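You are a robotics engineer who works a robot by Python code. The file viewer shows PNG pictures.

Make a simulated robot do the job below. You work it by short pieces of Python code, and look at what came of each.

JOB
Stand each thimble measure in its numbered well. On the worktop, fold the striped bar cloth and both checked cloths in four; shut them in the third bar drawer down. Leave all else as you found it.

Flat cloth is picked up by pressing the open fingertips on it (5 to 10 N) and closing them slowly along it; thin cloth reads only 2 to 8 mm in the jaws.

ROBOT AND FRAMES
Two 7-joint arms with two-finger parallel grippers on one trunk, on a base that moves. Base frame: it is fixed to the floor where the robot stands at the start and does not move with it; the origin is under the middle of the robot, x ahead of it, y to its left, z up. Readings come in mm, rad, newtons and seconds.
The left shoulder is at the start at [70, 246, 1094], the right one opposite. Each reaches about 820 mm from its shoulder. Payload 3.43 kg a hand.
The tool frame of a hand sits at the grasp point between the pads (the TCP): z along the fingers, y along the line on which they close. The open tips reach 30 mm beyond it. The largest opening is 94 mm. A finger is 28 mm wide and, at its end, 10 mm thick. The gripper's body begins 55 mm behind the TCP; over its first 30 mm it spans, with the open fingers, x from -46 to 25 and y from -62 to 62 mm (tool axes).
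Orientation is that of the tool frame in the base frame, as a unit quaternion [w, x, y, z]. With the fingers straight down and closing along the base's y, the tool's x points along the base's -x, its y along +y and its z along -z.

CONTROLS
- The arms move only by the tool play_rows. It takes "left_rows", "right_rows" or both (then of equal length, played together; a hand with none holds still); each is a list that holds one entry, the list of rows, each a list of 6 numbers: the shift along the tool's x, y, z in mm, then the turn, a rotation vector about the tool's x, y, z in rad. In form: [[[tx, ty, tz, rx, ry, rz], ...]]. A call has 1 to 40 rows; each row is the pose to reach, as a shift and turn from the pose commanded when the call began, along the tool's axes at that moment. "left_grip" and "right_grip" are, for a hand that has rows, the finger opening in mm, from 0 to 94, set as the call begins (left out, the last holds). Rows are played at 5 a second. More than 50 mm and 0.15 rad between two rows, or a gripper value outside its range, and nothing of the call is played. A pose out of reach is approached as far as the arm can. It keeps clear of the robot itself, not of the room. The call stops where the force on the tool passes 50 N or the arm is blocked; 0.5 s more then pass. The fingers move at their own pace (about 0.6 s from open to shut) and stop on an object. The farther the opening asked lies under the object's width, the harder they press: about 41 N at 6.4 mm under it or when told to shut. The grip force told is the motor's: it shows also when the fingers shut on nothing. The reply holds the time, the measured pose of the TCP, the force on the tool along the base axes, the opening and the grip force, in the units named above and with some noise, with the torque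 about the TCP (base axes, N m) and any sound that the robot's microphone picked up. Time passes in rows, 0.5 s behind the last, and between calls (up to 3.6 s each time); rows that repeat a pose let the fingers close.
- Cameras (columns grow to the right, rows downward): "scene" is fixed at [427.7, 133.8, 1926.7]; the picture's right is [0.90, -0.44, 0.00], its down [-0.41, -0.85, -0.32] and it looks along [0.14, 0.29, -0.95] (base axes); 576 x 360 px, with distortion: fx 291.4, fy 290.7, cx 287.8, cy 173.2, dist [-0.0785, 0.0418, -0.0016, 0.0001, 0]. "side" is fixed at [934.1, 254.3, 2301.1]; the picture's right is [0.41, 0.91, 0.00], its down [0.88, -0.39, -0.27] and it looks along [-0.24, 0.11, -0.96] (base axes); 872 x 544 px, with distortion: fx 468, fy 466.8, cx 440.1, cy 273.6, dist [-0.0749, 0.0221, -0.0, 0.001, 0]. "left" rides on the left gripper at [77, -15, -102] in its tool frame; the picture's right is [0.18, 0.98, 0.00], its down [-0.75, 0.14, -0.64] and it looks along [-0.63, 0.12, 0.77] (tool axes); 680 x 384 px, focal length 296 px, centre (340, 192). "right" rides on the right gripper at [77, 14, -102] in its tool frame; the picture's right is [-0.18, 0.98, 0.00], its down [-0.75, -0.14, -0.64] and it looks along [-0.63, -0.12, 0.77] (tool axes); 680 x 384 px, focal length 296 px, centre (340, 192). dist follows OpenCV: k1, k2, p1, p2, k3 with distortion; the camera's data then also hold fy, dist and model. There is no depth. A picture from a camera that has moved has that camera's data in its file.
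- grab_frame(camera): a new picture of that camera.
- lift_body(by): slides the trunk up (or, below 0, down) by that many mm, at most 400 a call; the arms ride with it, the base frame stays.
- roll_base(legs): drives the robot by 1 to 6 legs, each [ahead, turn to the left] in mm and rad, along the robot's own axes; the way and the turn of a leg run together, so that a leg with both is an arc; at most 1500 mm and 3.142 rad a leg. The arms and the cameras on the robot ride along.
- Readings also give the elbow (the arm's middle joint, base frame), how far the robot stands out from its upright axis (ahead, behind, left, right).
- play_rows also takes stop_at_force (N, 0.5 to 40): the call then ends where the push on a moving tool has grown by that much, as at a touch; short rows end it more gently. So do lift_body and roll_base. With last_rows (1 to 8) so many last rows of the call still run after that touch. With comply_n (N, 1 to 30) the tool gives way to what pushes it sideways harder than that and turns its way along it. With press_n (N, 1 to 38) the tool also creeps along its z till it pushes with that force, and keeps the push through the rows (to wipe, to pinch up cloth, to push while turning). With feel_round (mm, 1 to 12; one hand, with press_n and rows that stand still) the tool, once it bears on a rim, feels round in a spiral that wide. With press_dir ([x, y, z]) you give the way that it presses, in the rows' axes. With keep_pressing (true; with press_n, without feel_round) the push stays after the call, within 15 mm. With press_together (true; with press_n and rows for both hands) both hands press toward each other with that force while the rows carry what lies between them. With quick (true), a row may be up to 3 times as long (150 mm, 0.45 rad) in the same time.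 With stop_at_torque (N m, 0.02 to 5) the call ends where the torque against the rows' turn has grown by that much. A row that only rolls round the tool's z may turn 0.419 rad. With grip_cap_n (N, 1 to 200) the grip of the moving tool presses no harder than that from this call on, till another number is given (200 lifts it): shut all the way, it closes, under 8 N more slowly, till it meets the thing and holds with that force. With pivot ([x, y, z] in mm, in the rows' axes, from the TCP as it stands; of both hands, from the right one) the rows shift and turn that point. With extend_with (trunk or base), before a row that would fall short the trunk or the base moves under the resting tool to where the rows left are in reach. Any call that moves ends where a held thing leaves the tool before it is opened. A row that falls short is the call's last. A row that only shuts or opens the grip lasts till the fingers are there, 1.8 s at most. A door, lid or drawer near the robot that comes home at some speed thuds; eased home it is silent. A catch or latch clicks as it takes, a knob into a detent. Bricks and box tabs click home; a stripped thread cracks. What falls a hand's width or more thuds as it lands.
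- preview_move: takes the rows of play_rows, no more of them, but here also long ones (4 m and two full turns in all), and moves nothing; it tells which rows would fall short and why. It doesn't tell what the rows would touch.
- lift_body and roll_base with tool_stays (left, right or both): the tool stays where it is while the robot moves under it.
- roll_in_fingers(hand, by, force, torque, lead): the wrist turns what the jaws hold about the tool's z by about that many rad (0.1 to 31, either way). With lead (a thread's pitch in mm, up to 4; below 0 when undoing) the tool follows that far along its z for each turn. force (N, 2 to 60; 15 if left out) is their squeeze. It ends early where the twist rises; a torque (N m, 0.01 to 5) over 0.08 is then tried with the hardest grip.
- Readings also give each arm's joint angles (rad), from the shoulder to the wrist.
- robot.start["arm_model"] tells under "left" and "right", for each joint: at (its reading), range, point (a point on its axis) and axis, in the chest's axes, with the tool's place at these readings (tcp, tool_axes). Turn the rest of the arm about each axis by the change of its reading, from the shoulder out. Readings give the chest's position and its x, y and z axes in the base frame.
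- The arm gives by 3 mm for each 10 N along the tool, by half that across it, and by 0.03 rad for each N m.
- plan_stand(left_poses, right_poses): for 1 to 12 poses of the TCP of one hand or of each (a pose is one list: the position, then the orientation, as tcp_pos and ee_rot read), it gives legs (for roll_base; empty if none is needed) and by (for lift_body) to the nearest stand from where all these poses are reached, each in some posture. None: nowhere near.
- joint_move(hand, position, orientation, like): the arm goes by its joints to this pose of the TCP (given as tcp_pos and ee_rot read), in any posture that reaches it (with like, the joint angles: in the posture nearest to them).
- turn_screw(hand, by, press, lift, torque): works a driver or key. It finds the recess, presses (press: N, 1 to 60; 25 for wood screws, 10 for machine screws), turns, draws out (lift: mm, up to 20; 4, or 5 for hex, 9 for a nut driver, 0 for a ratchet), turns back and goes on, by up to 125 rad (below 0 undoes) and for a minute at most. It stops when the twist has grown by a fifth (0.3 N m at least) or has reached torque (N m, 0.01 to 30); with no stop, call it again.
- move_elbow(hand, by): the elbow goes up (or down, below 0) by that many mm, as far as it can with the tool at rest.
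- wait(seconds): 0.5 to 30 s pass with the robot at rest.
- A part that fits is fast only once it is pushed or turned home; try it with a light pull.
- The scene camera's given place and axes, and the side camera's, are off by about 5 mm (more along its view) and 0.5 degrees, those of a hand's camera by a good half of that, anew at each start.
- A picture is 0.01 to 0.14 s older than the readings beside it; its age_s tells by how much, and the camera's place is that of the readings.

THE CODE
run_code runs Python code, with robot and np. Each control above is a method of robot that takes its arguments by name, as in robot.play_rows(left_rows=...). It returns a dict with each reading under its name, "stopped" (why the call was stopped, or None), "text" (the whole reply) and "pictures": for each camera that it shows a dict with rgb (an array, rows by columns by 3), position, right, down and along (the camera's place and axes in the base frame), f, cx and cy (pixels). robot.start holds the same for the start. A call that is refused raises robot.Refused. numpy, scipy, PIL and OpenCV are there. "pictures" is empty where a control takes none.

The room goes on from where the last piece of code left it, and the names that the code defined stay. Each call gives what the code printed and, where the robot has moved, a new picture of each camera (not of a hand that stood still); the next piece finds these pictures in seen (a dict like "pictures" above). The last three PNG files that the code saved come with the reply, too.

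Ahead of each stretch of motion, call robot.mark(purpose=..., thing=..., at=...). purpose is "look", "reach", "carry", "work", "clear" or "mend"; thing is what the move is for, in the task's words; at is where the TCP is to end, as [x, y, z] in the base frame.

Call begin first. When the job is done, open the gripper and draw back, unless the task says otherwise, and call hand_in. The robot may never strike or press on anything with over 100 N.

Request:
begin()

```text
The code runs in /workdir/runs/start0.
clock: 0.0
left_tcp_pos: [444.8, 306.5, 1161.6]
left_ee_rot: [0.0, -0.001, 1.0, -0.002]
left_force: [0.0, 0.0, 0.0]
left_torque: [0.0, 0.0, 0.0]
left_width: 94.1
left_gripper_force: 0.0
left_joint angles: [2.641, 0.977, 0.976, 1.696, -0.126, -2.332, 1.489]
left_elbow: [172.0, 473.0, 1246.0]
right_tcp_pos: [482.0, -85.0, 1179.1]
right_ee_rot: [0.0, 0.001, 1.0, 0.0]
right_force: [0.0, 0.0, 0.0]
right_torque: [0.0, 0.0, 0.0]
right_width: 94.1
right_gripper_force: 0.1
right_joint angles: [2.501, 0.349, 1.08, 1.375, 1.723, 2.066, -2.988]
right_elbow: [249.0, -320.0, 1311.0]
trunk travel left (down, up): [-674.0, 166.0]
robot x, y, heading: [0.3, 1.0, -0.003]
stands out: [540.0, 270.0, 550.0, 400.0]
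chest position: [0.2, 0.2, 1094.3]
chest axes: [[1.0, 0.0, -0.0002], [0.0, 1.0, -0.0002], [0.0002, 0.0002, 1.0]]
at 0 s; pictures: scene, right, left, side
```

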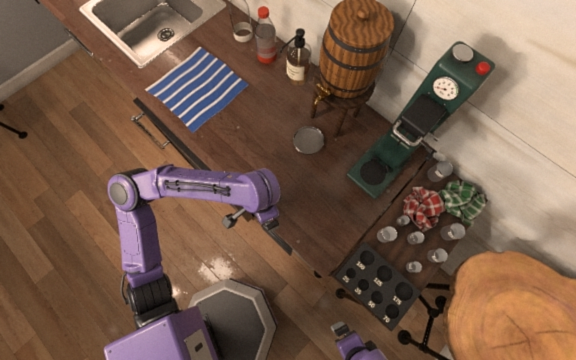

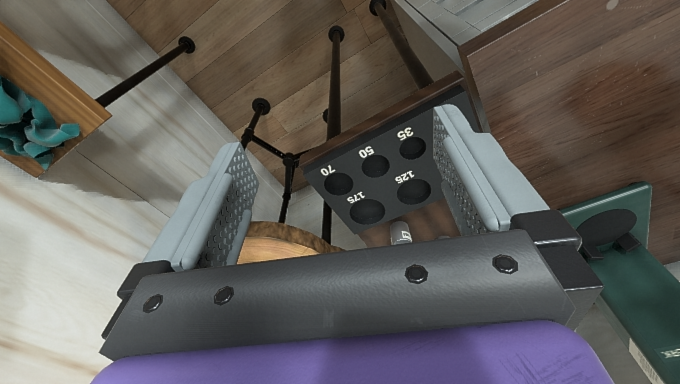

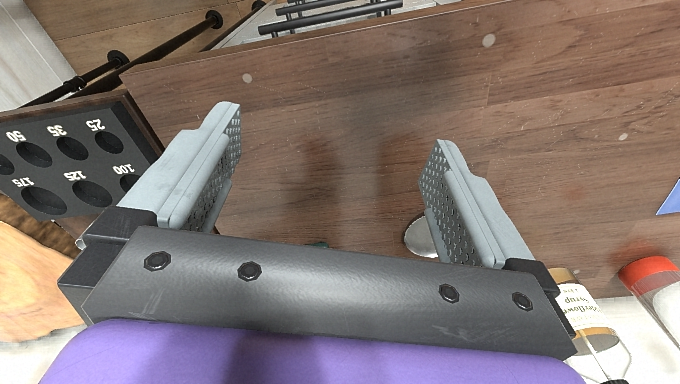

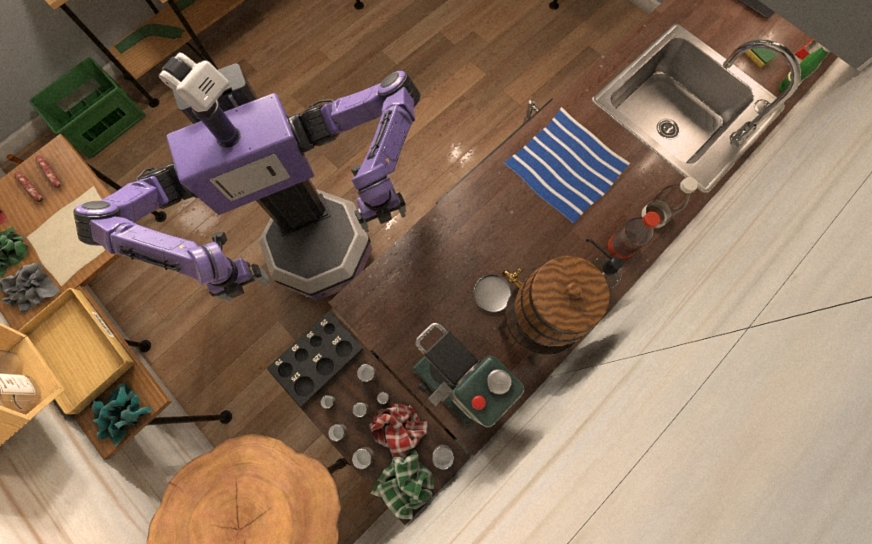

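```python
import numpy as np, cv2, json
from PIL import Image
S=robot.start
print(S.keys())
for k,v in S['pictures'].items():
    print(k,{a:(b if a!='rgb' else b.shape) for a,b in v.items()})
print(S['arm_model'])
def crop(pic,box,scale,name):
    im=Image.fromarray(pic['rgb'] if isinstance(pic,dict) else pic)
    c=im.crop(box).resize((int((box[2]-box[0])*scale),int((box[3]-box[1])*scale)),Image.LANCZOS)
    c.save(name)
crop(S['pictures']['side'],(240,290,500,544),4,'a.png')
crop(S['pictures']['scene'],(320,140,520,340),5,'b.png')
crop(S['pictures']['scene'],(60,0,360,300),4,'c.png')
```

```text
dict_keys(['stopped', 'text', 'clock', 'left_tcp_pos', 'left_ee_rot', 'left_force', 'left_torque', 'left_width', 'left_gripper_force', 'left_joint angles', 'left_elbow', 'right_tcp_pos', 'right_ee_rot', 'right_force', 'right_torque', 'right_width', 'right_gripper_force', 'right_joint angles', 'right_elbow', 'trunk travel left (down, up)', 'robot x, y, heading', 'stands out', 'chest position', 'chest axes', 'pictures', 'arm_model'])
scene {'position': array([ 427.7,  133.8, 1926.7]), 'right': array([ 0.8994, -0.4371,  0.    ]), 'down': array([-0.4141, -0.8521, -0.32  ]), 'along': array([ 0.1399,  0.2878, -0.9474]), 'f': 291.4, 'cx': 287.8, 'cy': 173.2, 'fy': 290.7, 'dist': array([-0.0785,  0.0418, -0.0016,  0.0001,  0.    ]), 'model': 'radial', 'age_s': 0.046, 'rgb': (360, 576, 3)}
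right {'position': array([ 404.4,  -70.1, 1280.7]), 'right': array([ 1.857e-01,  9.826e-01, -9.000e-04]), 'down': array([ 0.7531, -0.1417,  0.6425]), 'along': array([ 0.6312, -0.12  , -0.7664]), 'f': 296.4, 'cx': 340.0, 'cy': 192.0, 'age_s': 0.024, 'rgb': (384, 680, 3)}
left {'position': array([ 366.8,  292.4, 1263.4]), 'right': array([-0.186 ,  0.9825, -0.0043]), 'down': array([0.7531, 0.1453, 0.6415]), 'along': array([ 0.631 ,  0.1161, -0.7671]), 'f': 296.4, 'cx': 340.0, 'cy': 192.0, 'age_s': 0.042, 'rgb': (384, 680, 3)}
side {'position': array([ 934.1,  254.3, 2301.1]), 'right': array([0.4052, 0.9142, 0.    ]), 'down': array([ 0.8815, -0.3907, -0.2651]), 'along': array([-0.2424,  0.1074, -0.9642]), 'f': 468.0, 'cx': 440.1, 'cy': 273.6, 'fy': 466.8, 'dist': array([-0.0749,  0.0221, -0.    ,  0.001 ,  0.    ]), 'model': 'radial', 'age_s': 0.05, 'rgb': (544, 872, 3)}
{'left': {'at': [2.64016, 0.97721, 0.97581, 1.69629, -0.12584, -2.33159, 1.48964], 'range': [[-1.15192, 2.96706], [-0.40143, 2.56563], [-2.56563, 2.56563], [0.03491, 2.51327], [-2.86234, 2.86234], [-2.86234, 2.86234], [-3.00197, 3.00197]], 'point': [[69.8, 176.9, 0.1], [69.8, 246.1, 0.1], [93.2, 318.1, 42.7], [172.0, 472.3, 152.1], [266.6, 434.7, 196.5], [444.3, 306.6, 257.6], [444.3, 306.4, 202.6]], 'axis': [[0.0, -1.0, -0.0002], [-0.877, -0.0001, 0.4805], [-0.2688, -0.8288, -0.4907], [0.503, 0.3137, -0.8054], [-0.7813, 0.5634, -0.2686], [-0.8631, -0.0708, 0.5001], [-0.0003, 0.0026, 1.0]], 'slides': [False, False, False, False, False, False, False], 'tcp': [444.4, 306.1, 67.6], 'tool_axes': [[-1.0, -0.0021, -0.0003], [-0.0021, 1.0, -0.0026], [0.0003, -0.0026, -1.0]]}, 'right': {'at': [2.50071, 0.34819, 1.08053, 1.37549, 1.72299, 2.06595, -2.98748], 'range': [[-1.15192, 2.96706], [-0.40143, 2.56563], [-2.56563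, 2.56563], [0.03491, 2.51327], [-2.86234, 2.86234], [-2.86234, 2.86234], [-3.00197, 3.00197]], 'point': [[69.8, -177.2, 0.1], [69.8, -246.5, 0.0], [118.6, -276.1, 65.5], [249.0, -320.7, 217.0], [332.4, -255.4, 250.6], [481.5, -85.5, 275.0], [481.6, -85.5, 220.0]], 'axis': [[0.0, -1.0, -0.0002], [0.8017, 0.0001, -0.5977], [0.5618, -0.3414, 0.7535], [-0.6112, 0.4425, 0.6562], [0.6559, 0.7472, 0.107], [-0.1313, 0.8562, -0.4996], [0.0005, 0.0007, -1.0]], 'slides': [False, False, False, False, False, False, False], 'tcp': [481.6, -85.4, 85.0], 'tool_axes': [[-1.0, 0.0015, -0.0005], [0.0015, 1.0, 0.0007], [0.0005, 0.0007, -1.0]]}}
at 0 s; pictures: a.png, b.png, c.png
```

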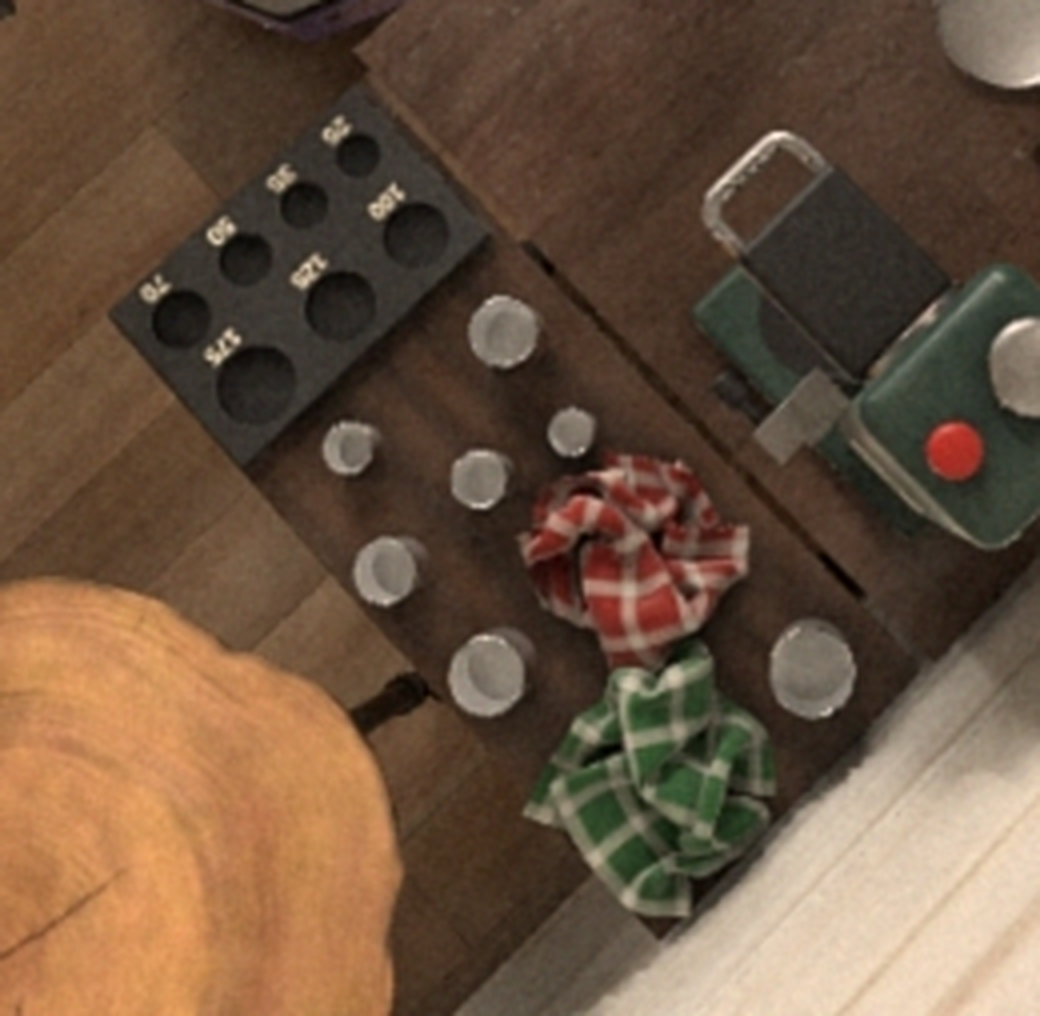

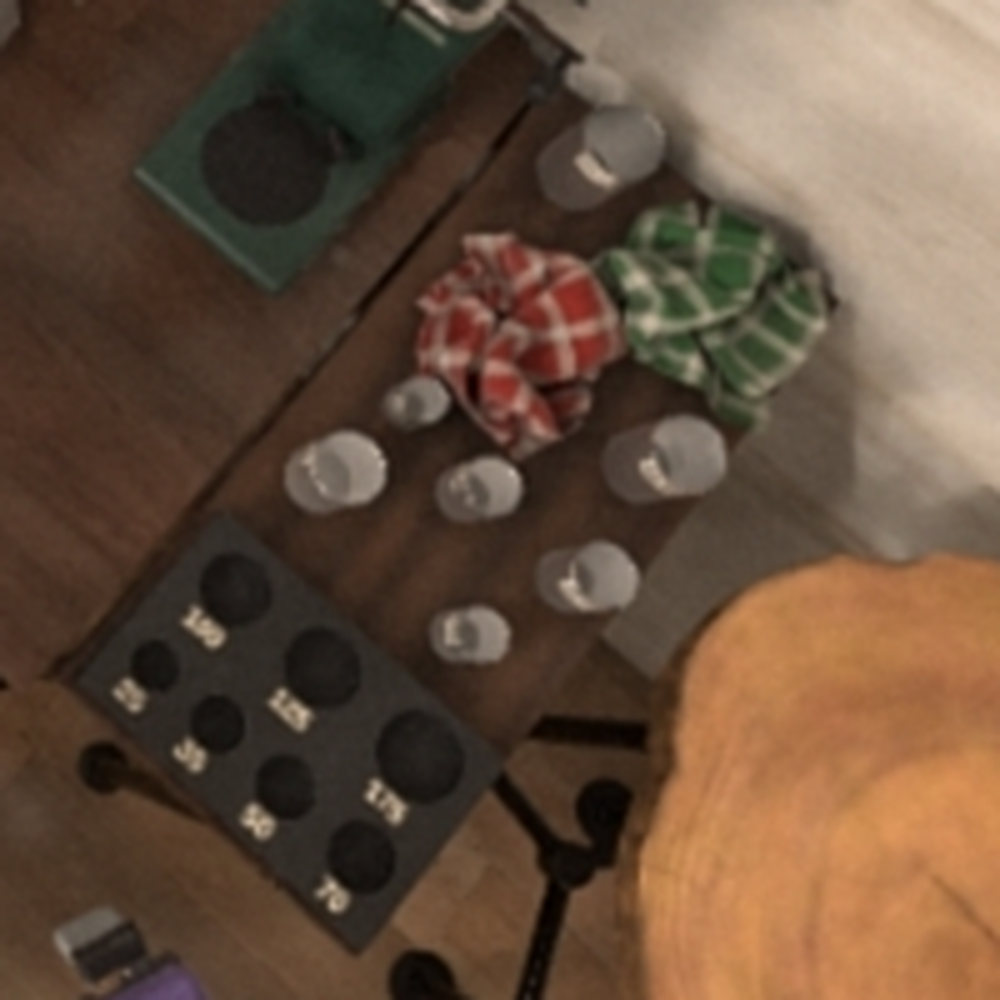

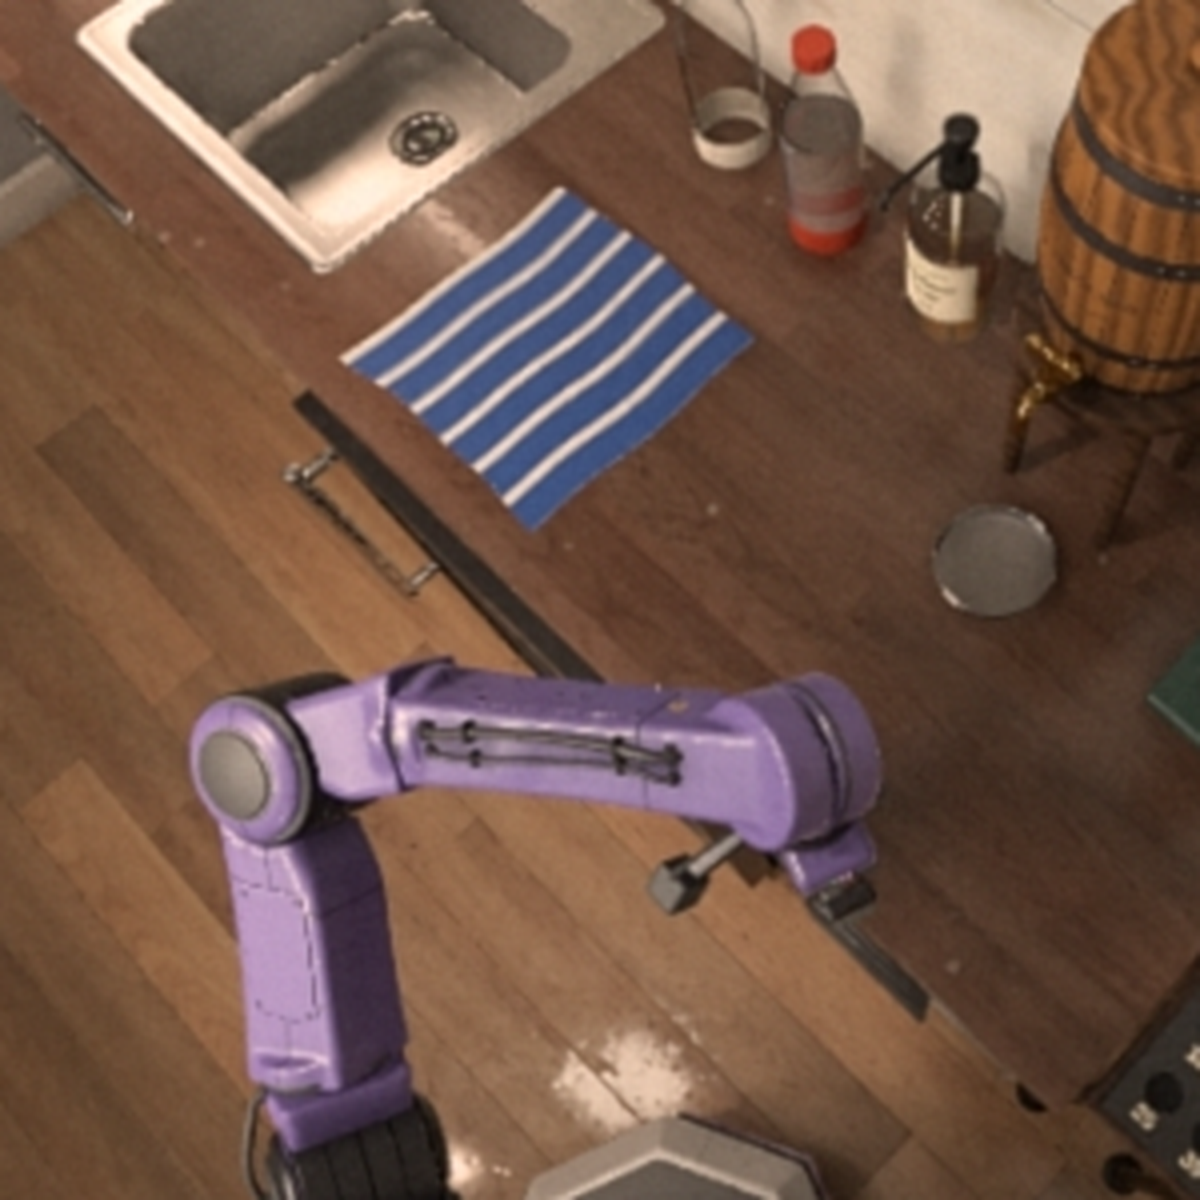

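```python
def K_of(p):
    return np.array([[p['f'],0,p['cx']],[0,p.get('fy',p['f']),p['cy']],[0,0,1.]])
def R_of(p):
    R=np.array([p['right'],p['down'],p['along']],float)
    u,s,vt=np.linalg.svd(R); return u@vt
def ray(p,uv):
    uv=np.array(uv,float).reshape(-1,1,2)
    d=p.get('dist',None)
    n=cv2.undistortPointsIter(uv,K_of(p),np.array(d if d is not None else np.zeros(5),float),None,None,(cv2.TERM_CRITERIA_COUNT,50,0)).reshape(-1,2)
    v=np.c_[n,np.ones(len(n))]@R_of(p)
    v/=np.linalg.norm(v,axis=1)[:,None]
    return v if len(v)>1 else v[0]
def proj(p,X):
    X=np.array(X,float).reshape(-1,3)
    c=(X-np.array(p['position']))@R_of(p).T
    d=p.get('dist',None)
    uv,_=cv2.projectPoints(c.reshape(-1,1,3),np.zeros(3),np.zeros(3),K_of(p),np.array(d if d is not None else np.zeros(5),float))
    uv=uv.reshape(-1,2)
    return uv if len(uv)>1 else uv[0]
def onz(p,uv,z):
    v=ray(p,uv); o=np.array(p['position'],float)
    if v.ndim==1: return o+v*(z-o[2])/v[2]
    return o+v*((z-o[2])/v[:,2])[:,None]
def tri(*obs):
    A=np.zeros((3,3));b=np.zeros(3);L=[]
    for p,uv in obs:
        v=ray(p,uv);o=np.array(p['position'],float);M=np.eye(3)-np.outer(v,v);A+=M;b+=M@o;L.append((M,o))
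    X=np.linalg.solve(A,b)
    return X.round(1),[round(float(np.linalg.norm(M@(X-o))),1) for M,o in L]
P0=S['pictures'];sd=P0['side'];sc=P0['scene']
A=lambda x,y:(240+x/4-0.5,290+y/4-0.5)
B=lambda x,y:(320+x/5-0.5,140+y/5-0.5)
C=lambda x,y:(60+x/4-0.5,y/4-0.5)
wells={25:((357,155),(155,665)),35:((304,204),(217,724)),50:((246,259),(285,787)),70:((181,319),(361,856)),100:((415,235),(235,589)),125:((340,305),(321,668)),175:((256,384),(420,756))}
for k,(a,b) in wells.items(): print(k,tri((sd,A(*a)),(sc,B(*b))))
th={'a':((503,331),(351,468)),'b':((571,431),(424,400)),'c':((479,479),(494,486)),'d':((348,447),(485,634)),'e':((386,571),(604,576)),'f':((487,675),(688,455)),'g':((812,669),(624,143))}
for k,(a,b) in th.items(): print(k,tri((sd,A(*a)),(sc,B(*b))))
for a,b in [((561,108),(557,187)),((630,163),(753,340)),((574,223),(531,530)),((505,163),(340,358))]:
    pass
for a,b in [((561,107),(340,358)),((630,163),(557,187)),((574,223),(753,340)),((505,163),(531,530))]:
    print('cloth',tri((sd,a),(sc,C(*b))))
print('corner',tri((sd,A(355,50)),(sc,B(52,672))))
crop(sd,(420,20,760,360),3,'a.png')
crop(P0['left'],(0,0,680,384),2,'b.png')
crop(P0['right'],(0,0,680,384),2,'c.png')
```

```text
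25 (array([609.3,  37.1, 928.5]), [0.1, 0.1])
35 (array([627.5, -12.7, 927.6]), [0.9, 0.9])
50 (array([648. , -66.6, 925.9]), [0.9, 0.9])
70 (array([ 670.2, -124.8,  927.2]), [0.4, 0.4])
100 (array([681.6,  55.4, 926.9]), [0.0, 0.0])
125 (array([707.2, -13.8, 926.5]), [0.4, 0.4])
175 (array([736.1, -89.8, 928.6]), [0.8, 0.8])
a (array([777.6,  92.9, 971.5]), [1.5, 1.5])
b (array([858.4, 108. , 942.5]), [1.1, 1.1])
c (array([863.7,  38.2, 956. ]), [1.1, 1.1])
d (array([806.6, -39.2, 953.8]), [1.4, 1.4])
e (array([895.6, -43.5, 959.2]), [1.3, 1.3])
f (array([986.2,  -2.4, 970.9]), [1.2, 1.2])
g (array([1069.6,  199.2,  981.1]), [2.0, 2.0])
cloth (array([ 202.4, 1038.5,  908.2]), [1.5, 1.5])
cloth (array([ 484.8, 1156. ,  898.7]), [1.9, 1.9])
cloth (array([600.7, 875. , 895.5]), [0.2, 0.2])
cloth (array([315.5, 766.9, 894.9]), [1.0, 1.0])
corner (array([542.8,  66.6, 958.2]), [1.3, 1.3])
at 0 s; pictures: a.png, b.png, c.png
```

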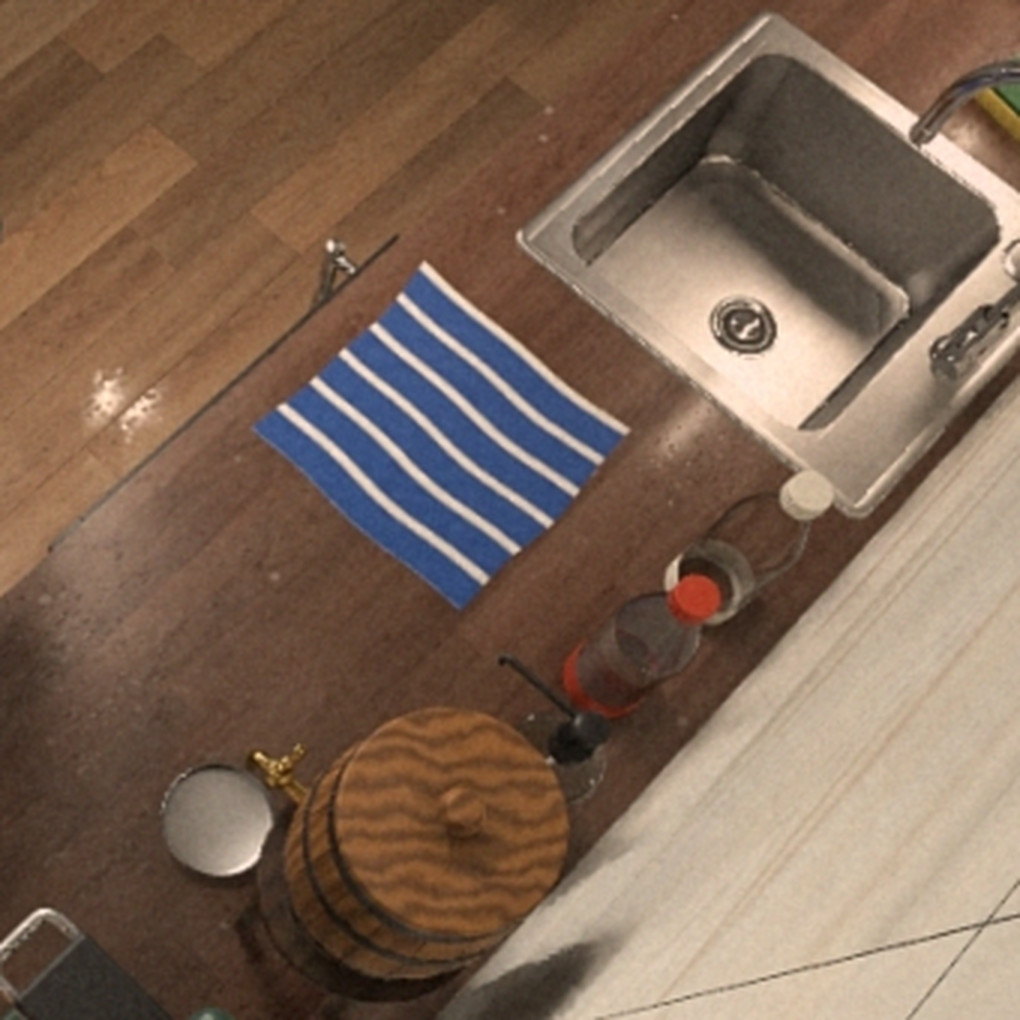

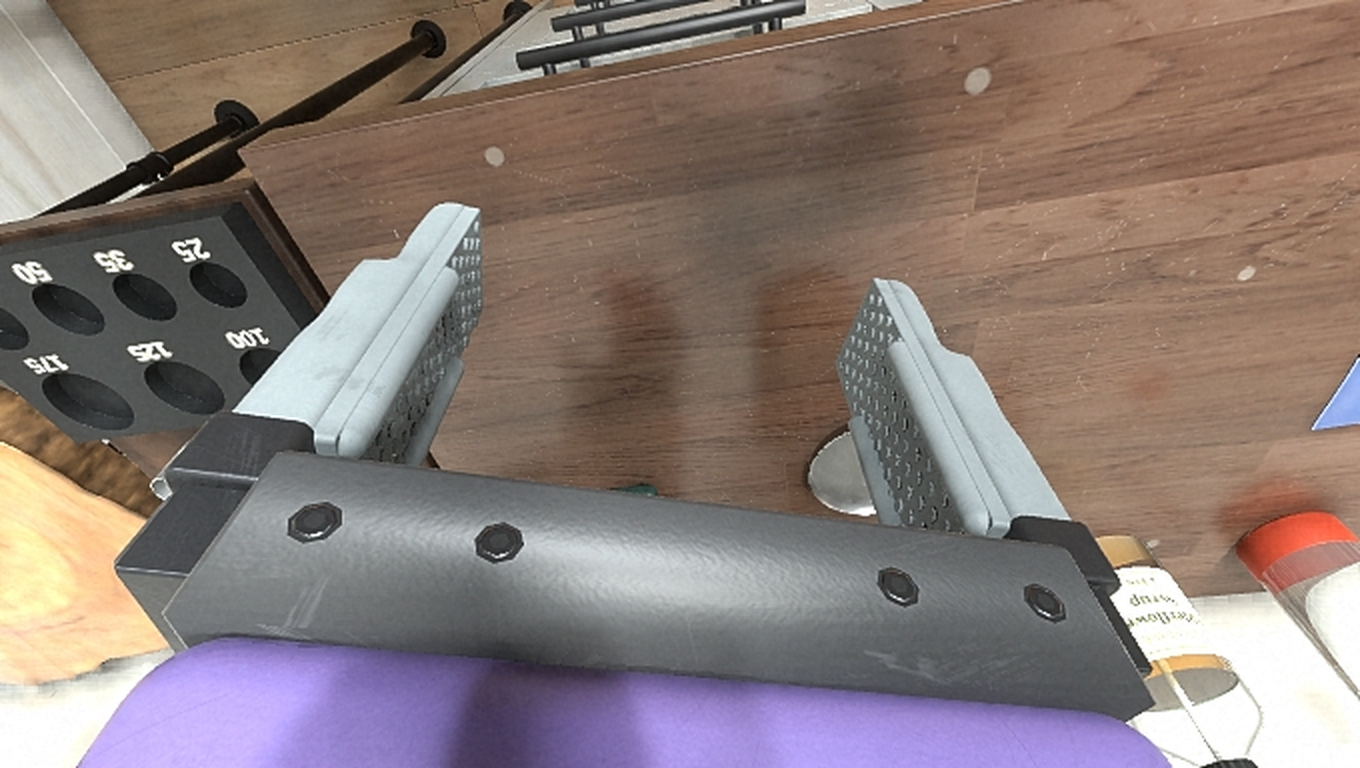

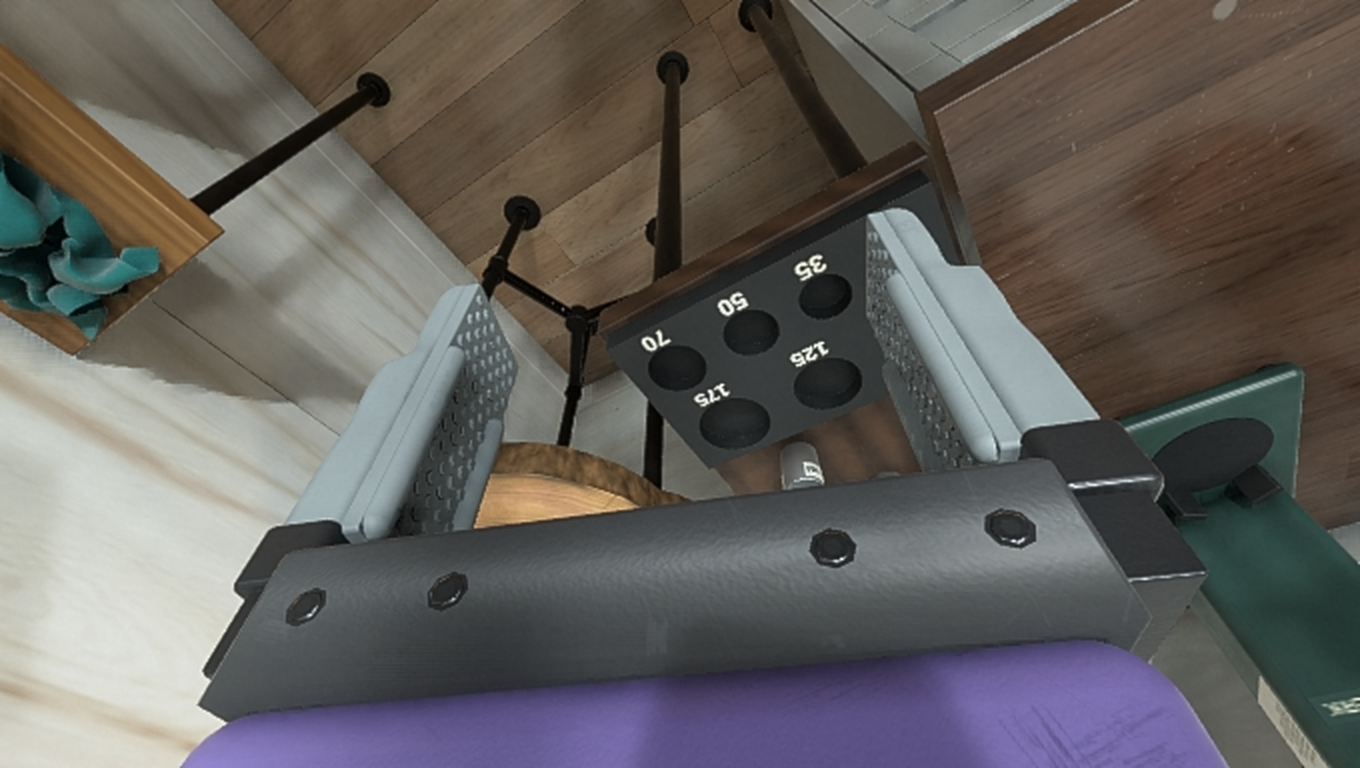

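```python
def grab(cam,n=1):
    acc=None
    for i in range(n):
        r=robot.grab_frame(camera=cam)
        p=r['pictures'][cam]
        acc=p['rgb'].astype(np.float32) if acc is None else acc+p['rgb']
    p=dict(p);p['rgb']=(acc/n).round().astype(np.uint8);return p
sd0=grab('side',8);sc0=grab('scene',8);L0=grab('left',4);R0=grab('right',4)
TH=np.radians(20.6)
def setroom(th):
    global TH,U,V,RM
    TH=th;U=np.array([np.cos(th),np.sin(th),0]);V=np.array([-np.sin(th),np.cos(th),0]);RM=np.c_[U,V,[0,0,1]]
setroom(TH)
def W(u,v=None,z=None):
    a=np.array(u if v is None else [u,v,z],float); return a@RM.T
def Rm(X): return (np.array(X,float)@RM).round(1)
def ortho(p,ur,vr,z,s=1.0,grid=50,name=None,gain=1.0):
    # image: up = +u, left = +v
    us=np.arange(ur[1],ur[0],-1/s);vs=np.arange(vr[1],vr[0],-1/s)
    vv,uu=np.meshgrid(vs,us)
    X=np.stack([uu,vv,np.full_like(uu,z)],-1).reshape(-1,3)@RM.T
    c=(X-np.array(p['position']))@R_of(p).T
    x=c[:,0]/c[:,2];y=c[:,1]/c[:,2]
    d=p.get('dist',None)
    if d is not None:
        r2=x*x+y*y;k=1+d[0]*r2+d[1]*r2*r2+d[4]*r2**3
        x,y=x*k+2*d[2]*x*y+d[3]*(r2+2*x*x),y*k+d[2]*(r2+2*y*y)+2*d[3]*x*y
    mx=(x*p['f']+p['cx']);my=(y*p.get('fy',p['f'])+p['cy'])
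    mx[c[:,2]<=0]=-10
    im=cv2.remap(p['rgb'],mx.reshape(uu.shape).astype(np.float32),my.reshape(uu.shape).astype(np.float32),cv2.INTER_CUBIC)
    im=np.clip(im.astype(np.float32)*gain,0,255).astype(np.uint8)
    if grid:
        ov=im.copy()
        for u in np.arange(np.ceil(ur[0]/grid)*grid,ur[1],grid):
            y=int(round((ur[1]-u)*s));cv2.line(ov,(0,y),(im.shape[1],y),(0,255,255),1)
        for v in np.arange(np.ceil(vr[0]/grid)*grid,vr[1],grid):
            x=int(round((vr[1]-v)*s));cv2.line(ov,(x,0),(x,im.shape[0]),(0,255,255),1)
        im=cv2.addWeighted(im,0.75,ov,0.25,0)
        for u in np.arange(np.ceil(ur[0]/grid)*grid,ur[1],grid):
            y=int(round((ur[1]-u)*s));cv2.putText(im,str(int(u)),(2,y-2),0,0.4,(255,255,0),1)
        for v in np.arange(np.ceil(vr[0]/grid)*grid,vr[1],grid):
            x=int(round((vr[1]-v)*s));cv2.putText(im,str(int(v)),(x+2,12),0,0.4,(255,255,0),1)
    if name: Image.fromarray(im).save(name)
    return im
ortho(sd0,(300,1300),(-700,1300),900,0.8,100,'a.png',1.3)
ortho(sc0,(300,1300),(-700,1300),900,0.8,100,'b.png',1.3)
ortho(sd0,(-900,1300),(-1500,1800),0,0.45,100,'c.png',1.2);
```

```text
at 0 s; pictures: a.png, b.png, c.png
```

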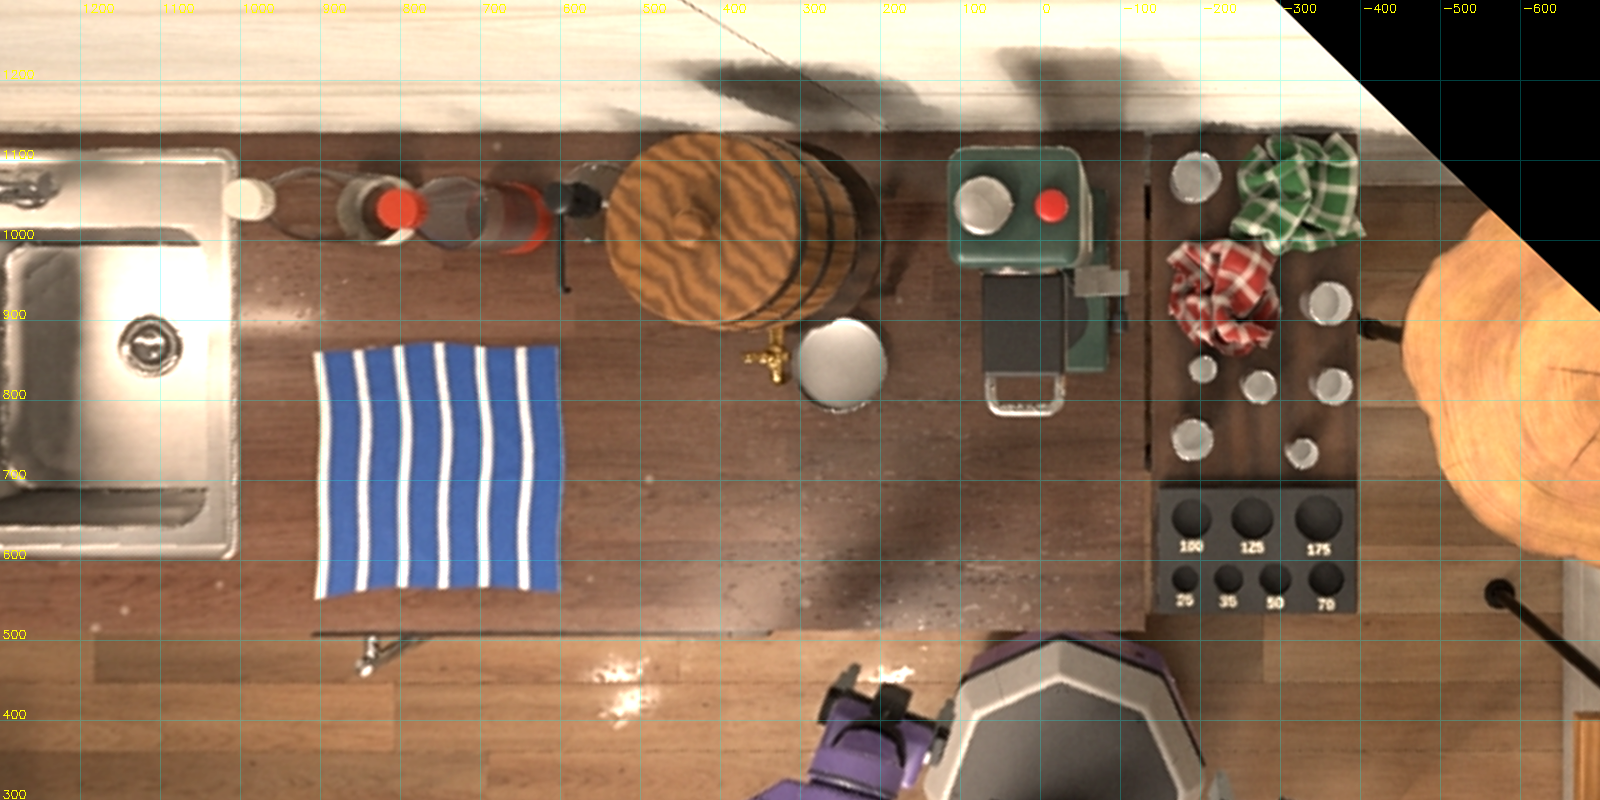

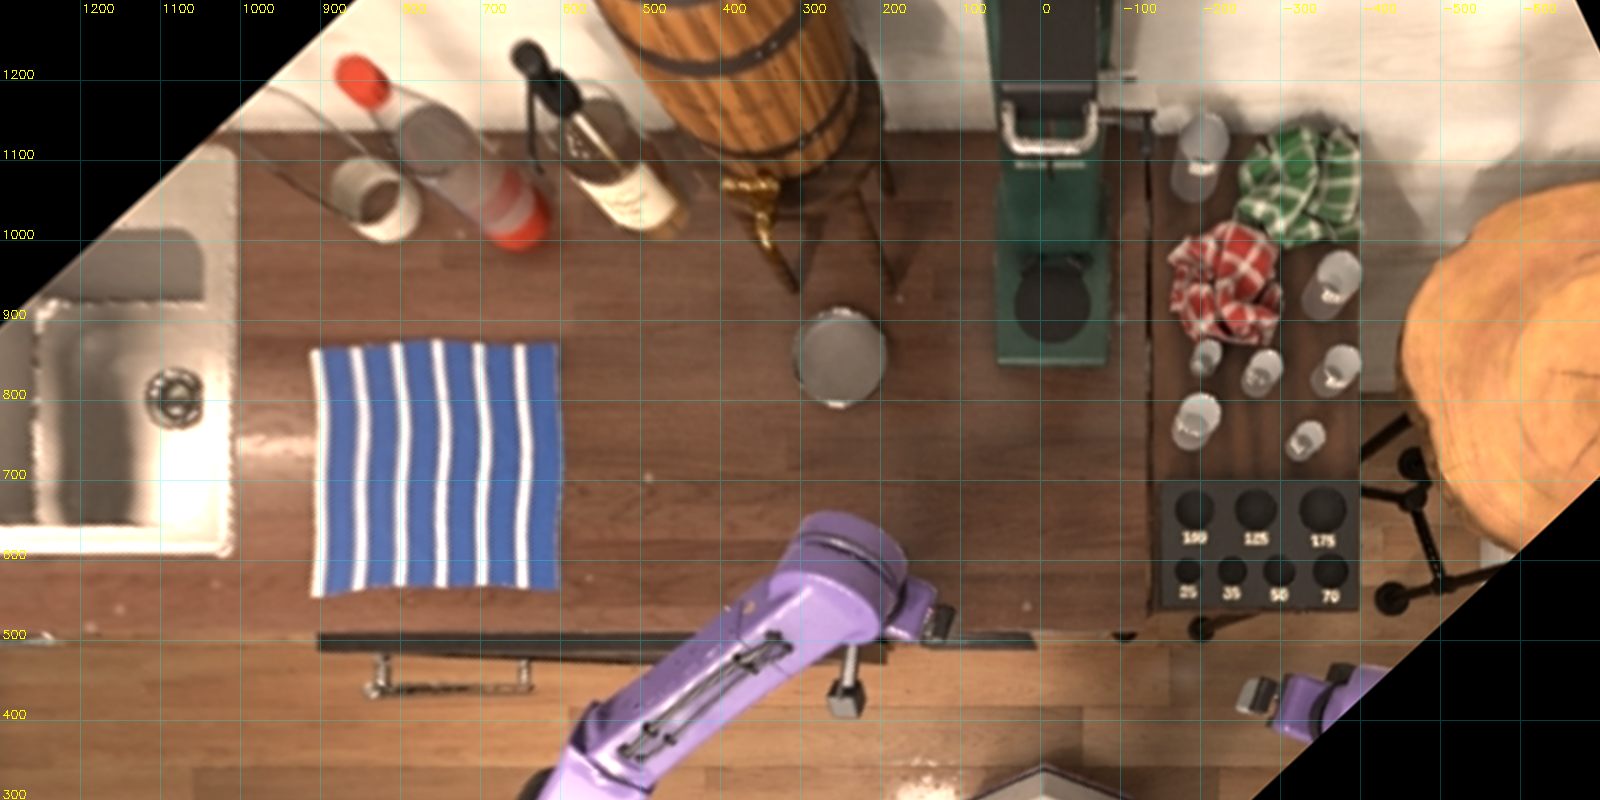

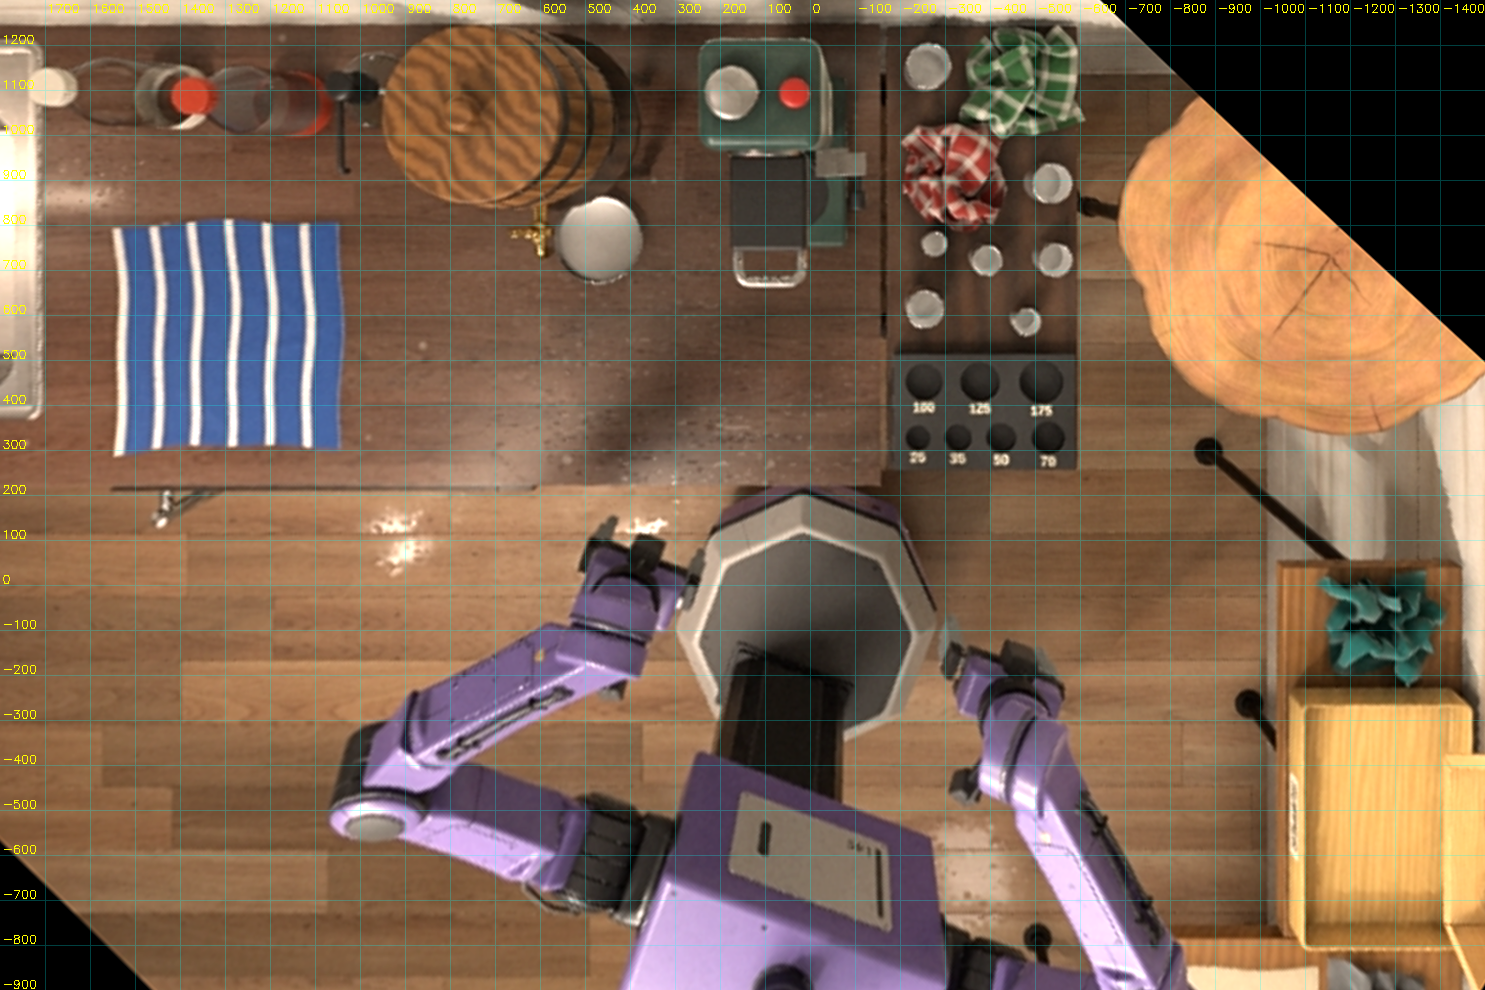

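```python
a=ortho(sc0,(100,1200),(-1000,200),0,0.7,100,None,1.4)
b=ortho(R0,(100,1200),(-1000,200),0,0.7,100,None,1.4)
Image.fromarray(np.hstack([a,b])).save('a.png')
crop(L0,(200,0,480,60),5,'b.png')
crop(sc0,(330,20,520,220),5,'c.png')
```

```text
at 0 s; pictures: a.png, b.png, c.png
```

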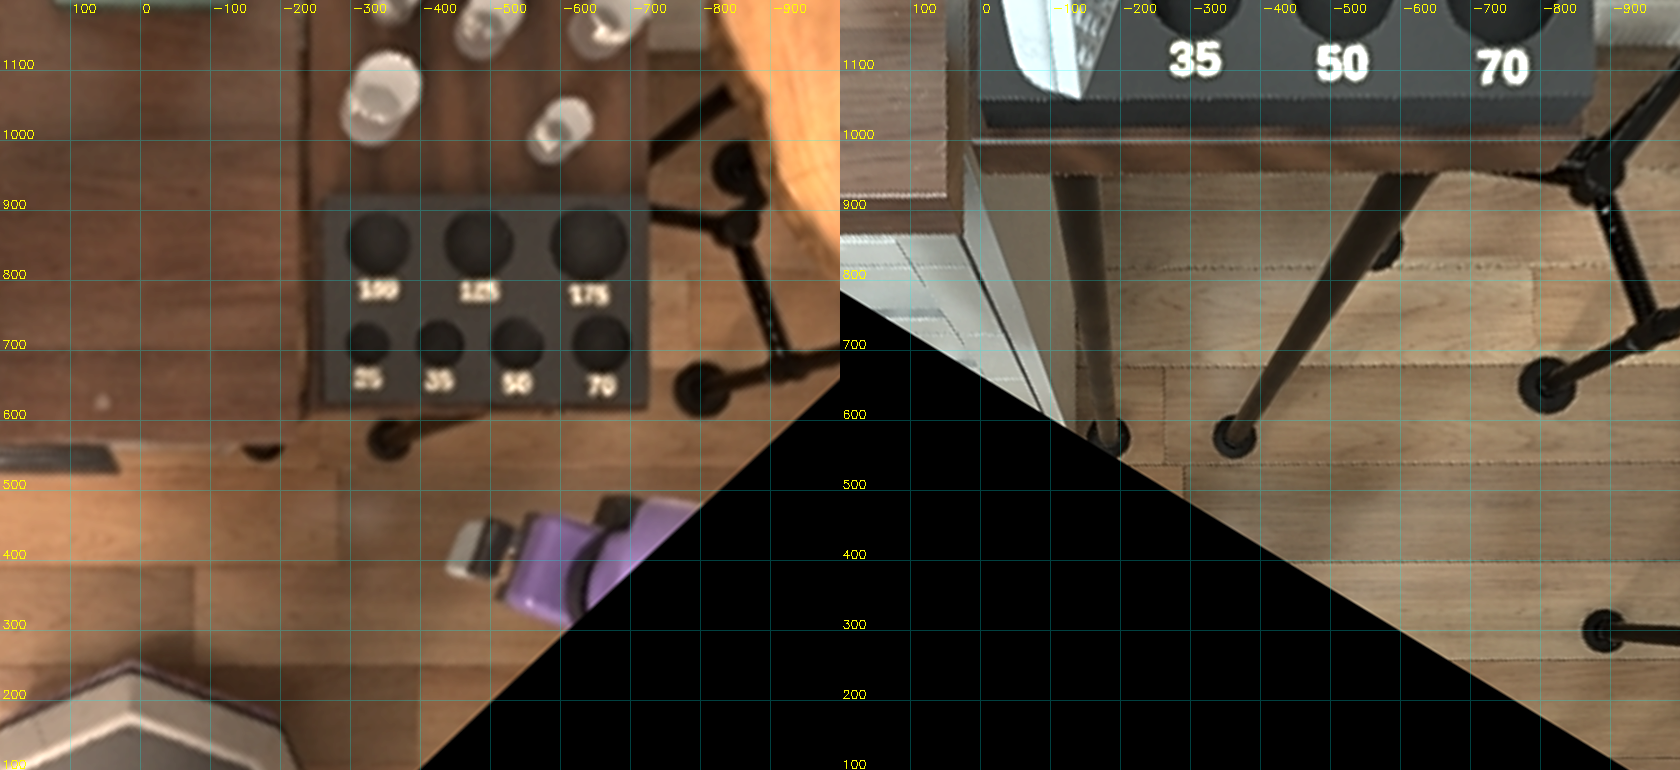

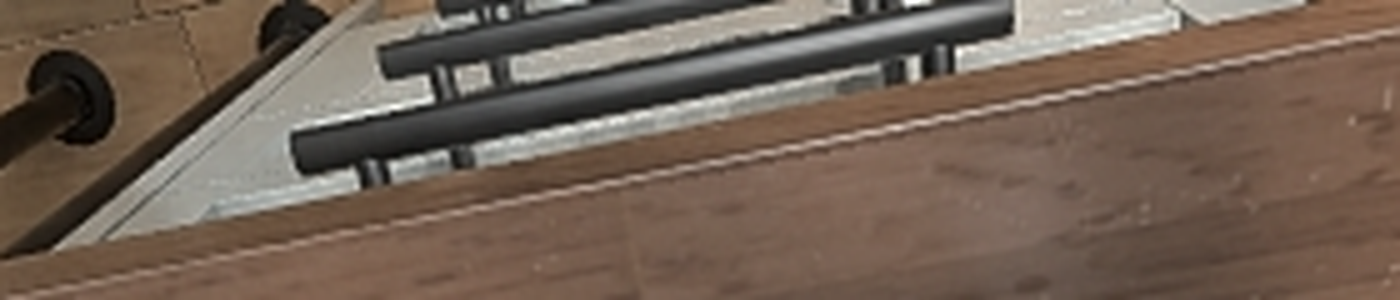

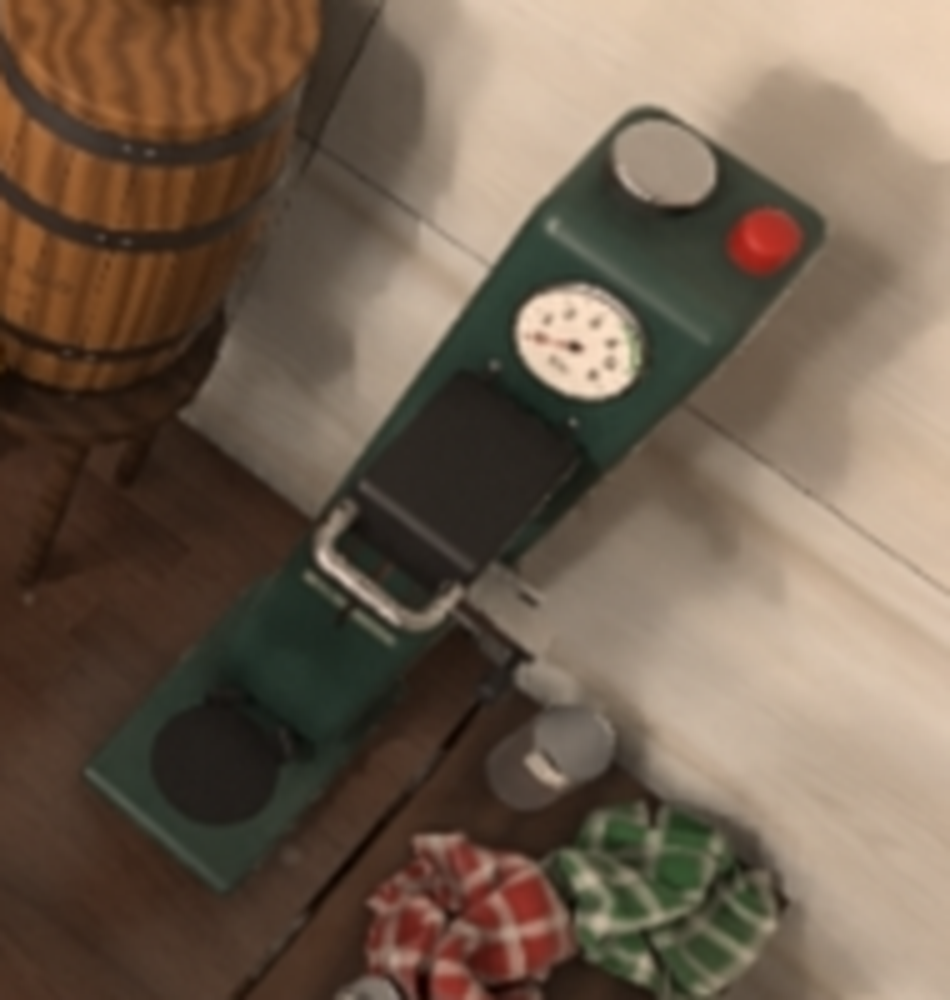

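```python
D=lambda x,y:(330+x/5-0.5,20+y/5-0.5)
def trr(*o):
    X,e=tri(*o);return Rm(X),e
print('plate',trr((sd0,A(800,418)),(sc0,D(500,590))))
print('plate end',trr((sd0,A(768,448)),(sc0,D(535,615))))
print('dark',trr((sd0,A(735,392)),(sc0,D(500,675))))
print('red button',trr((sd0,A(953,451)),(sc0,D(768,235))))
print('handle',trr((sd0,A(742,165)),(sc0,D(365,590))))
print('base corner',trr((sd0,A(693,313)),(sc0,D(222,888))))
print('barrel knob',trr((sd0,(420+463/3-.5,20+810/3-.5)),(sc0,(363,14))))
print('tap',trr((sd0,(420+275/3-.5,20+768/3-.5)),(sc0,C(1050,365))))
print('dish',trr((sd0,(420+218/3-.5,20+820/3-.5)),(sc0,C(995,560))))
print('round table',trr((sd0,(240,492)),(sc0,(507,317))))
for k,(a,b) in th.items(): print(k,trr((sd,A(*a)),(sc,B(*b))))
for k,(a,b) in wells.items(): print(k,trr((sd,A(*a)),(sc,B(*b))))
E=lambda x,y:(200+x/5-0.5,y/5-0.5)
def onu(p,uv,u):
    v=ray(p,uv);o=np.array(p['position'],float);t=(u-o@U)/(v@U);return Rm(o+t*v)
for uu in (490,500,510):
    print(uu,[onu(L0,E(*q),uu) for q in [(293,152),(1012,12),(381,62),(438,5)]])
print(Rm(L0['position']),Rm(sc0['position']))
print('edge',Rm(onz(L0,(121,75),900)),Rm(onz(L0,(500,3),900)))
print(Rm(onz(sc0,C(922,1008),800)))
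```

```text
plate (array([ 952.2,  -75. , 1230. ]), [5.6, 5.6])
plate end (array([ 951.6,  -98.1, 1232. ]), [6.6, 6.6])
dark (array([ 915.7,  -97.4, 1223.8]), [0.8, 0.8])
red button (array([1011.8,  -45.1, 1444.9]), [0.8, 0.8])
handle (array([ 839. ,  -14.9, 1326.3]), [2.4, 2.4])
base corner (array([840.4, -78.8, 918.7]), [2.0, 2.0])
barrel knob (array([ 997.3,  248.1, 1397.9]), [2.3, 2.3])
tap (array([ 873.6,  240.7, 1210.5]), [2.0, 2.0])
dish (array([846.6, 246. , 918.3]), [0.0, 0.0])
round table (array([ 778.1, -597.1, 1032.7]), [20.5, 20.5])
a (array([ 760.6, -186.6,  971.5]), [1.5, 1.5])
b (array([ 841.5, -200.9,  942.5]), [1.1, 1.1])
c (array([ 821.9, -268.1,  956. ]), [1.1, 1.1])
d (array([ 741.2, -320.5,  953.8]), [1.4, 1.4])
e (array([ 823. , -355.8,  959.2]), [1.3, 1.3])
f (array([ 922.3, -349.2,  970.9]), [1.2, 1.2])
g (array([1071.3, -189.9,  981.1]), [2.0, 2.0])
25 (array([ 583.4, -179.6,  928.5]), [0.1, 0.1])
35 (array([ 582.9, -232.7,  927.6]), [0.9, 0.9])
50 (array([ 583.1, -290.3,  925.9]), [0.9, 0.9])
70 (array([ 583.4, -352.6,  927.2]), [0.4, 0.4])
100 (array([ 657.5, -188. ,  926.9]), [0.0, 0.0])
125 (array([ 657.1, -261.7,  926.5]), [0.4, 0.4])
175 (array([ 657.4, -343. ,  928.6]), [0.8, 0.8])
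490 [array([490. ,  63.8, 976.7]), array([490. , 186.7, 980.3]), array([490. ,  63.9, 888. ]), array([490. ,  64.4, 803.2])]
500 [array([500. ,  45.3, 911.2]), array([500. , 196.3, 915.6]), array([500. ,  45.4, 802.2]), array([500. ,  46.1, 698. ])]
510 [array([510. ,  26.8, 845.7]), array([510. , 205.9, 850.9]), array([510. ,  27. , 716.5]), array([510. ,  27.8, 592.9])]
[ 446.2  144.6 1263.4] [ 447.4  -25.2 1926.7]
edge [ 519.9 -137.7  900. ] [520.8 299.  900. ]
[503.  16. 800.]
at 0 s; pictures: none, as the robot has not moved
```

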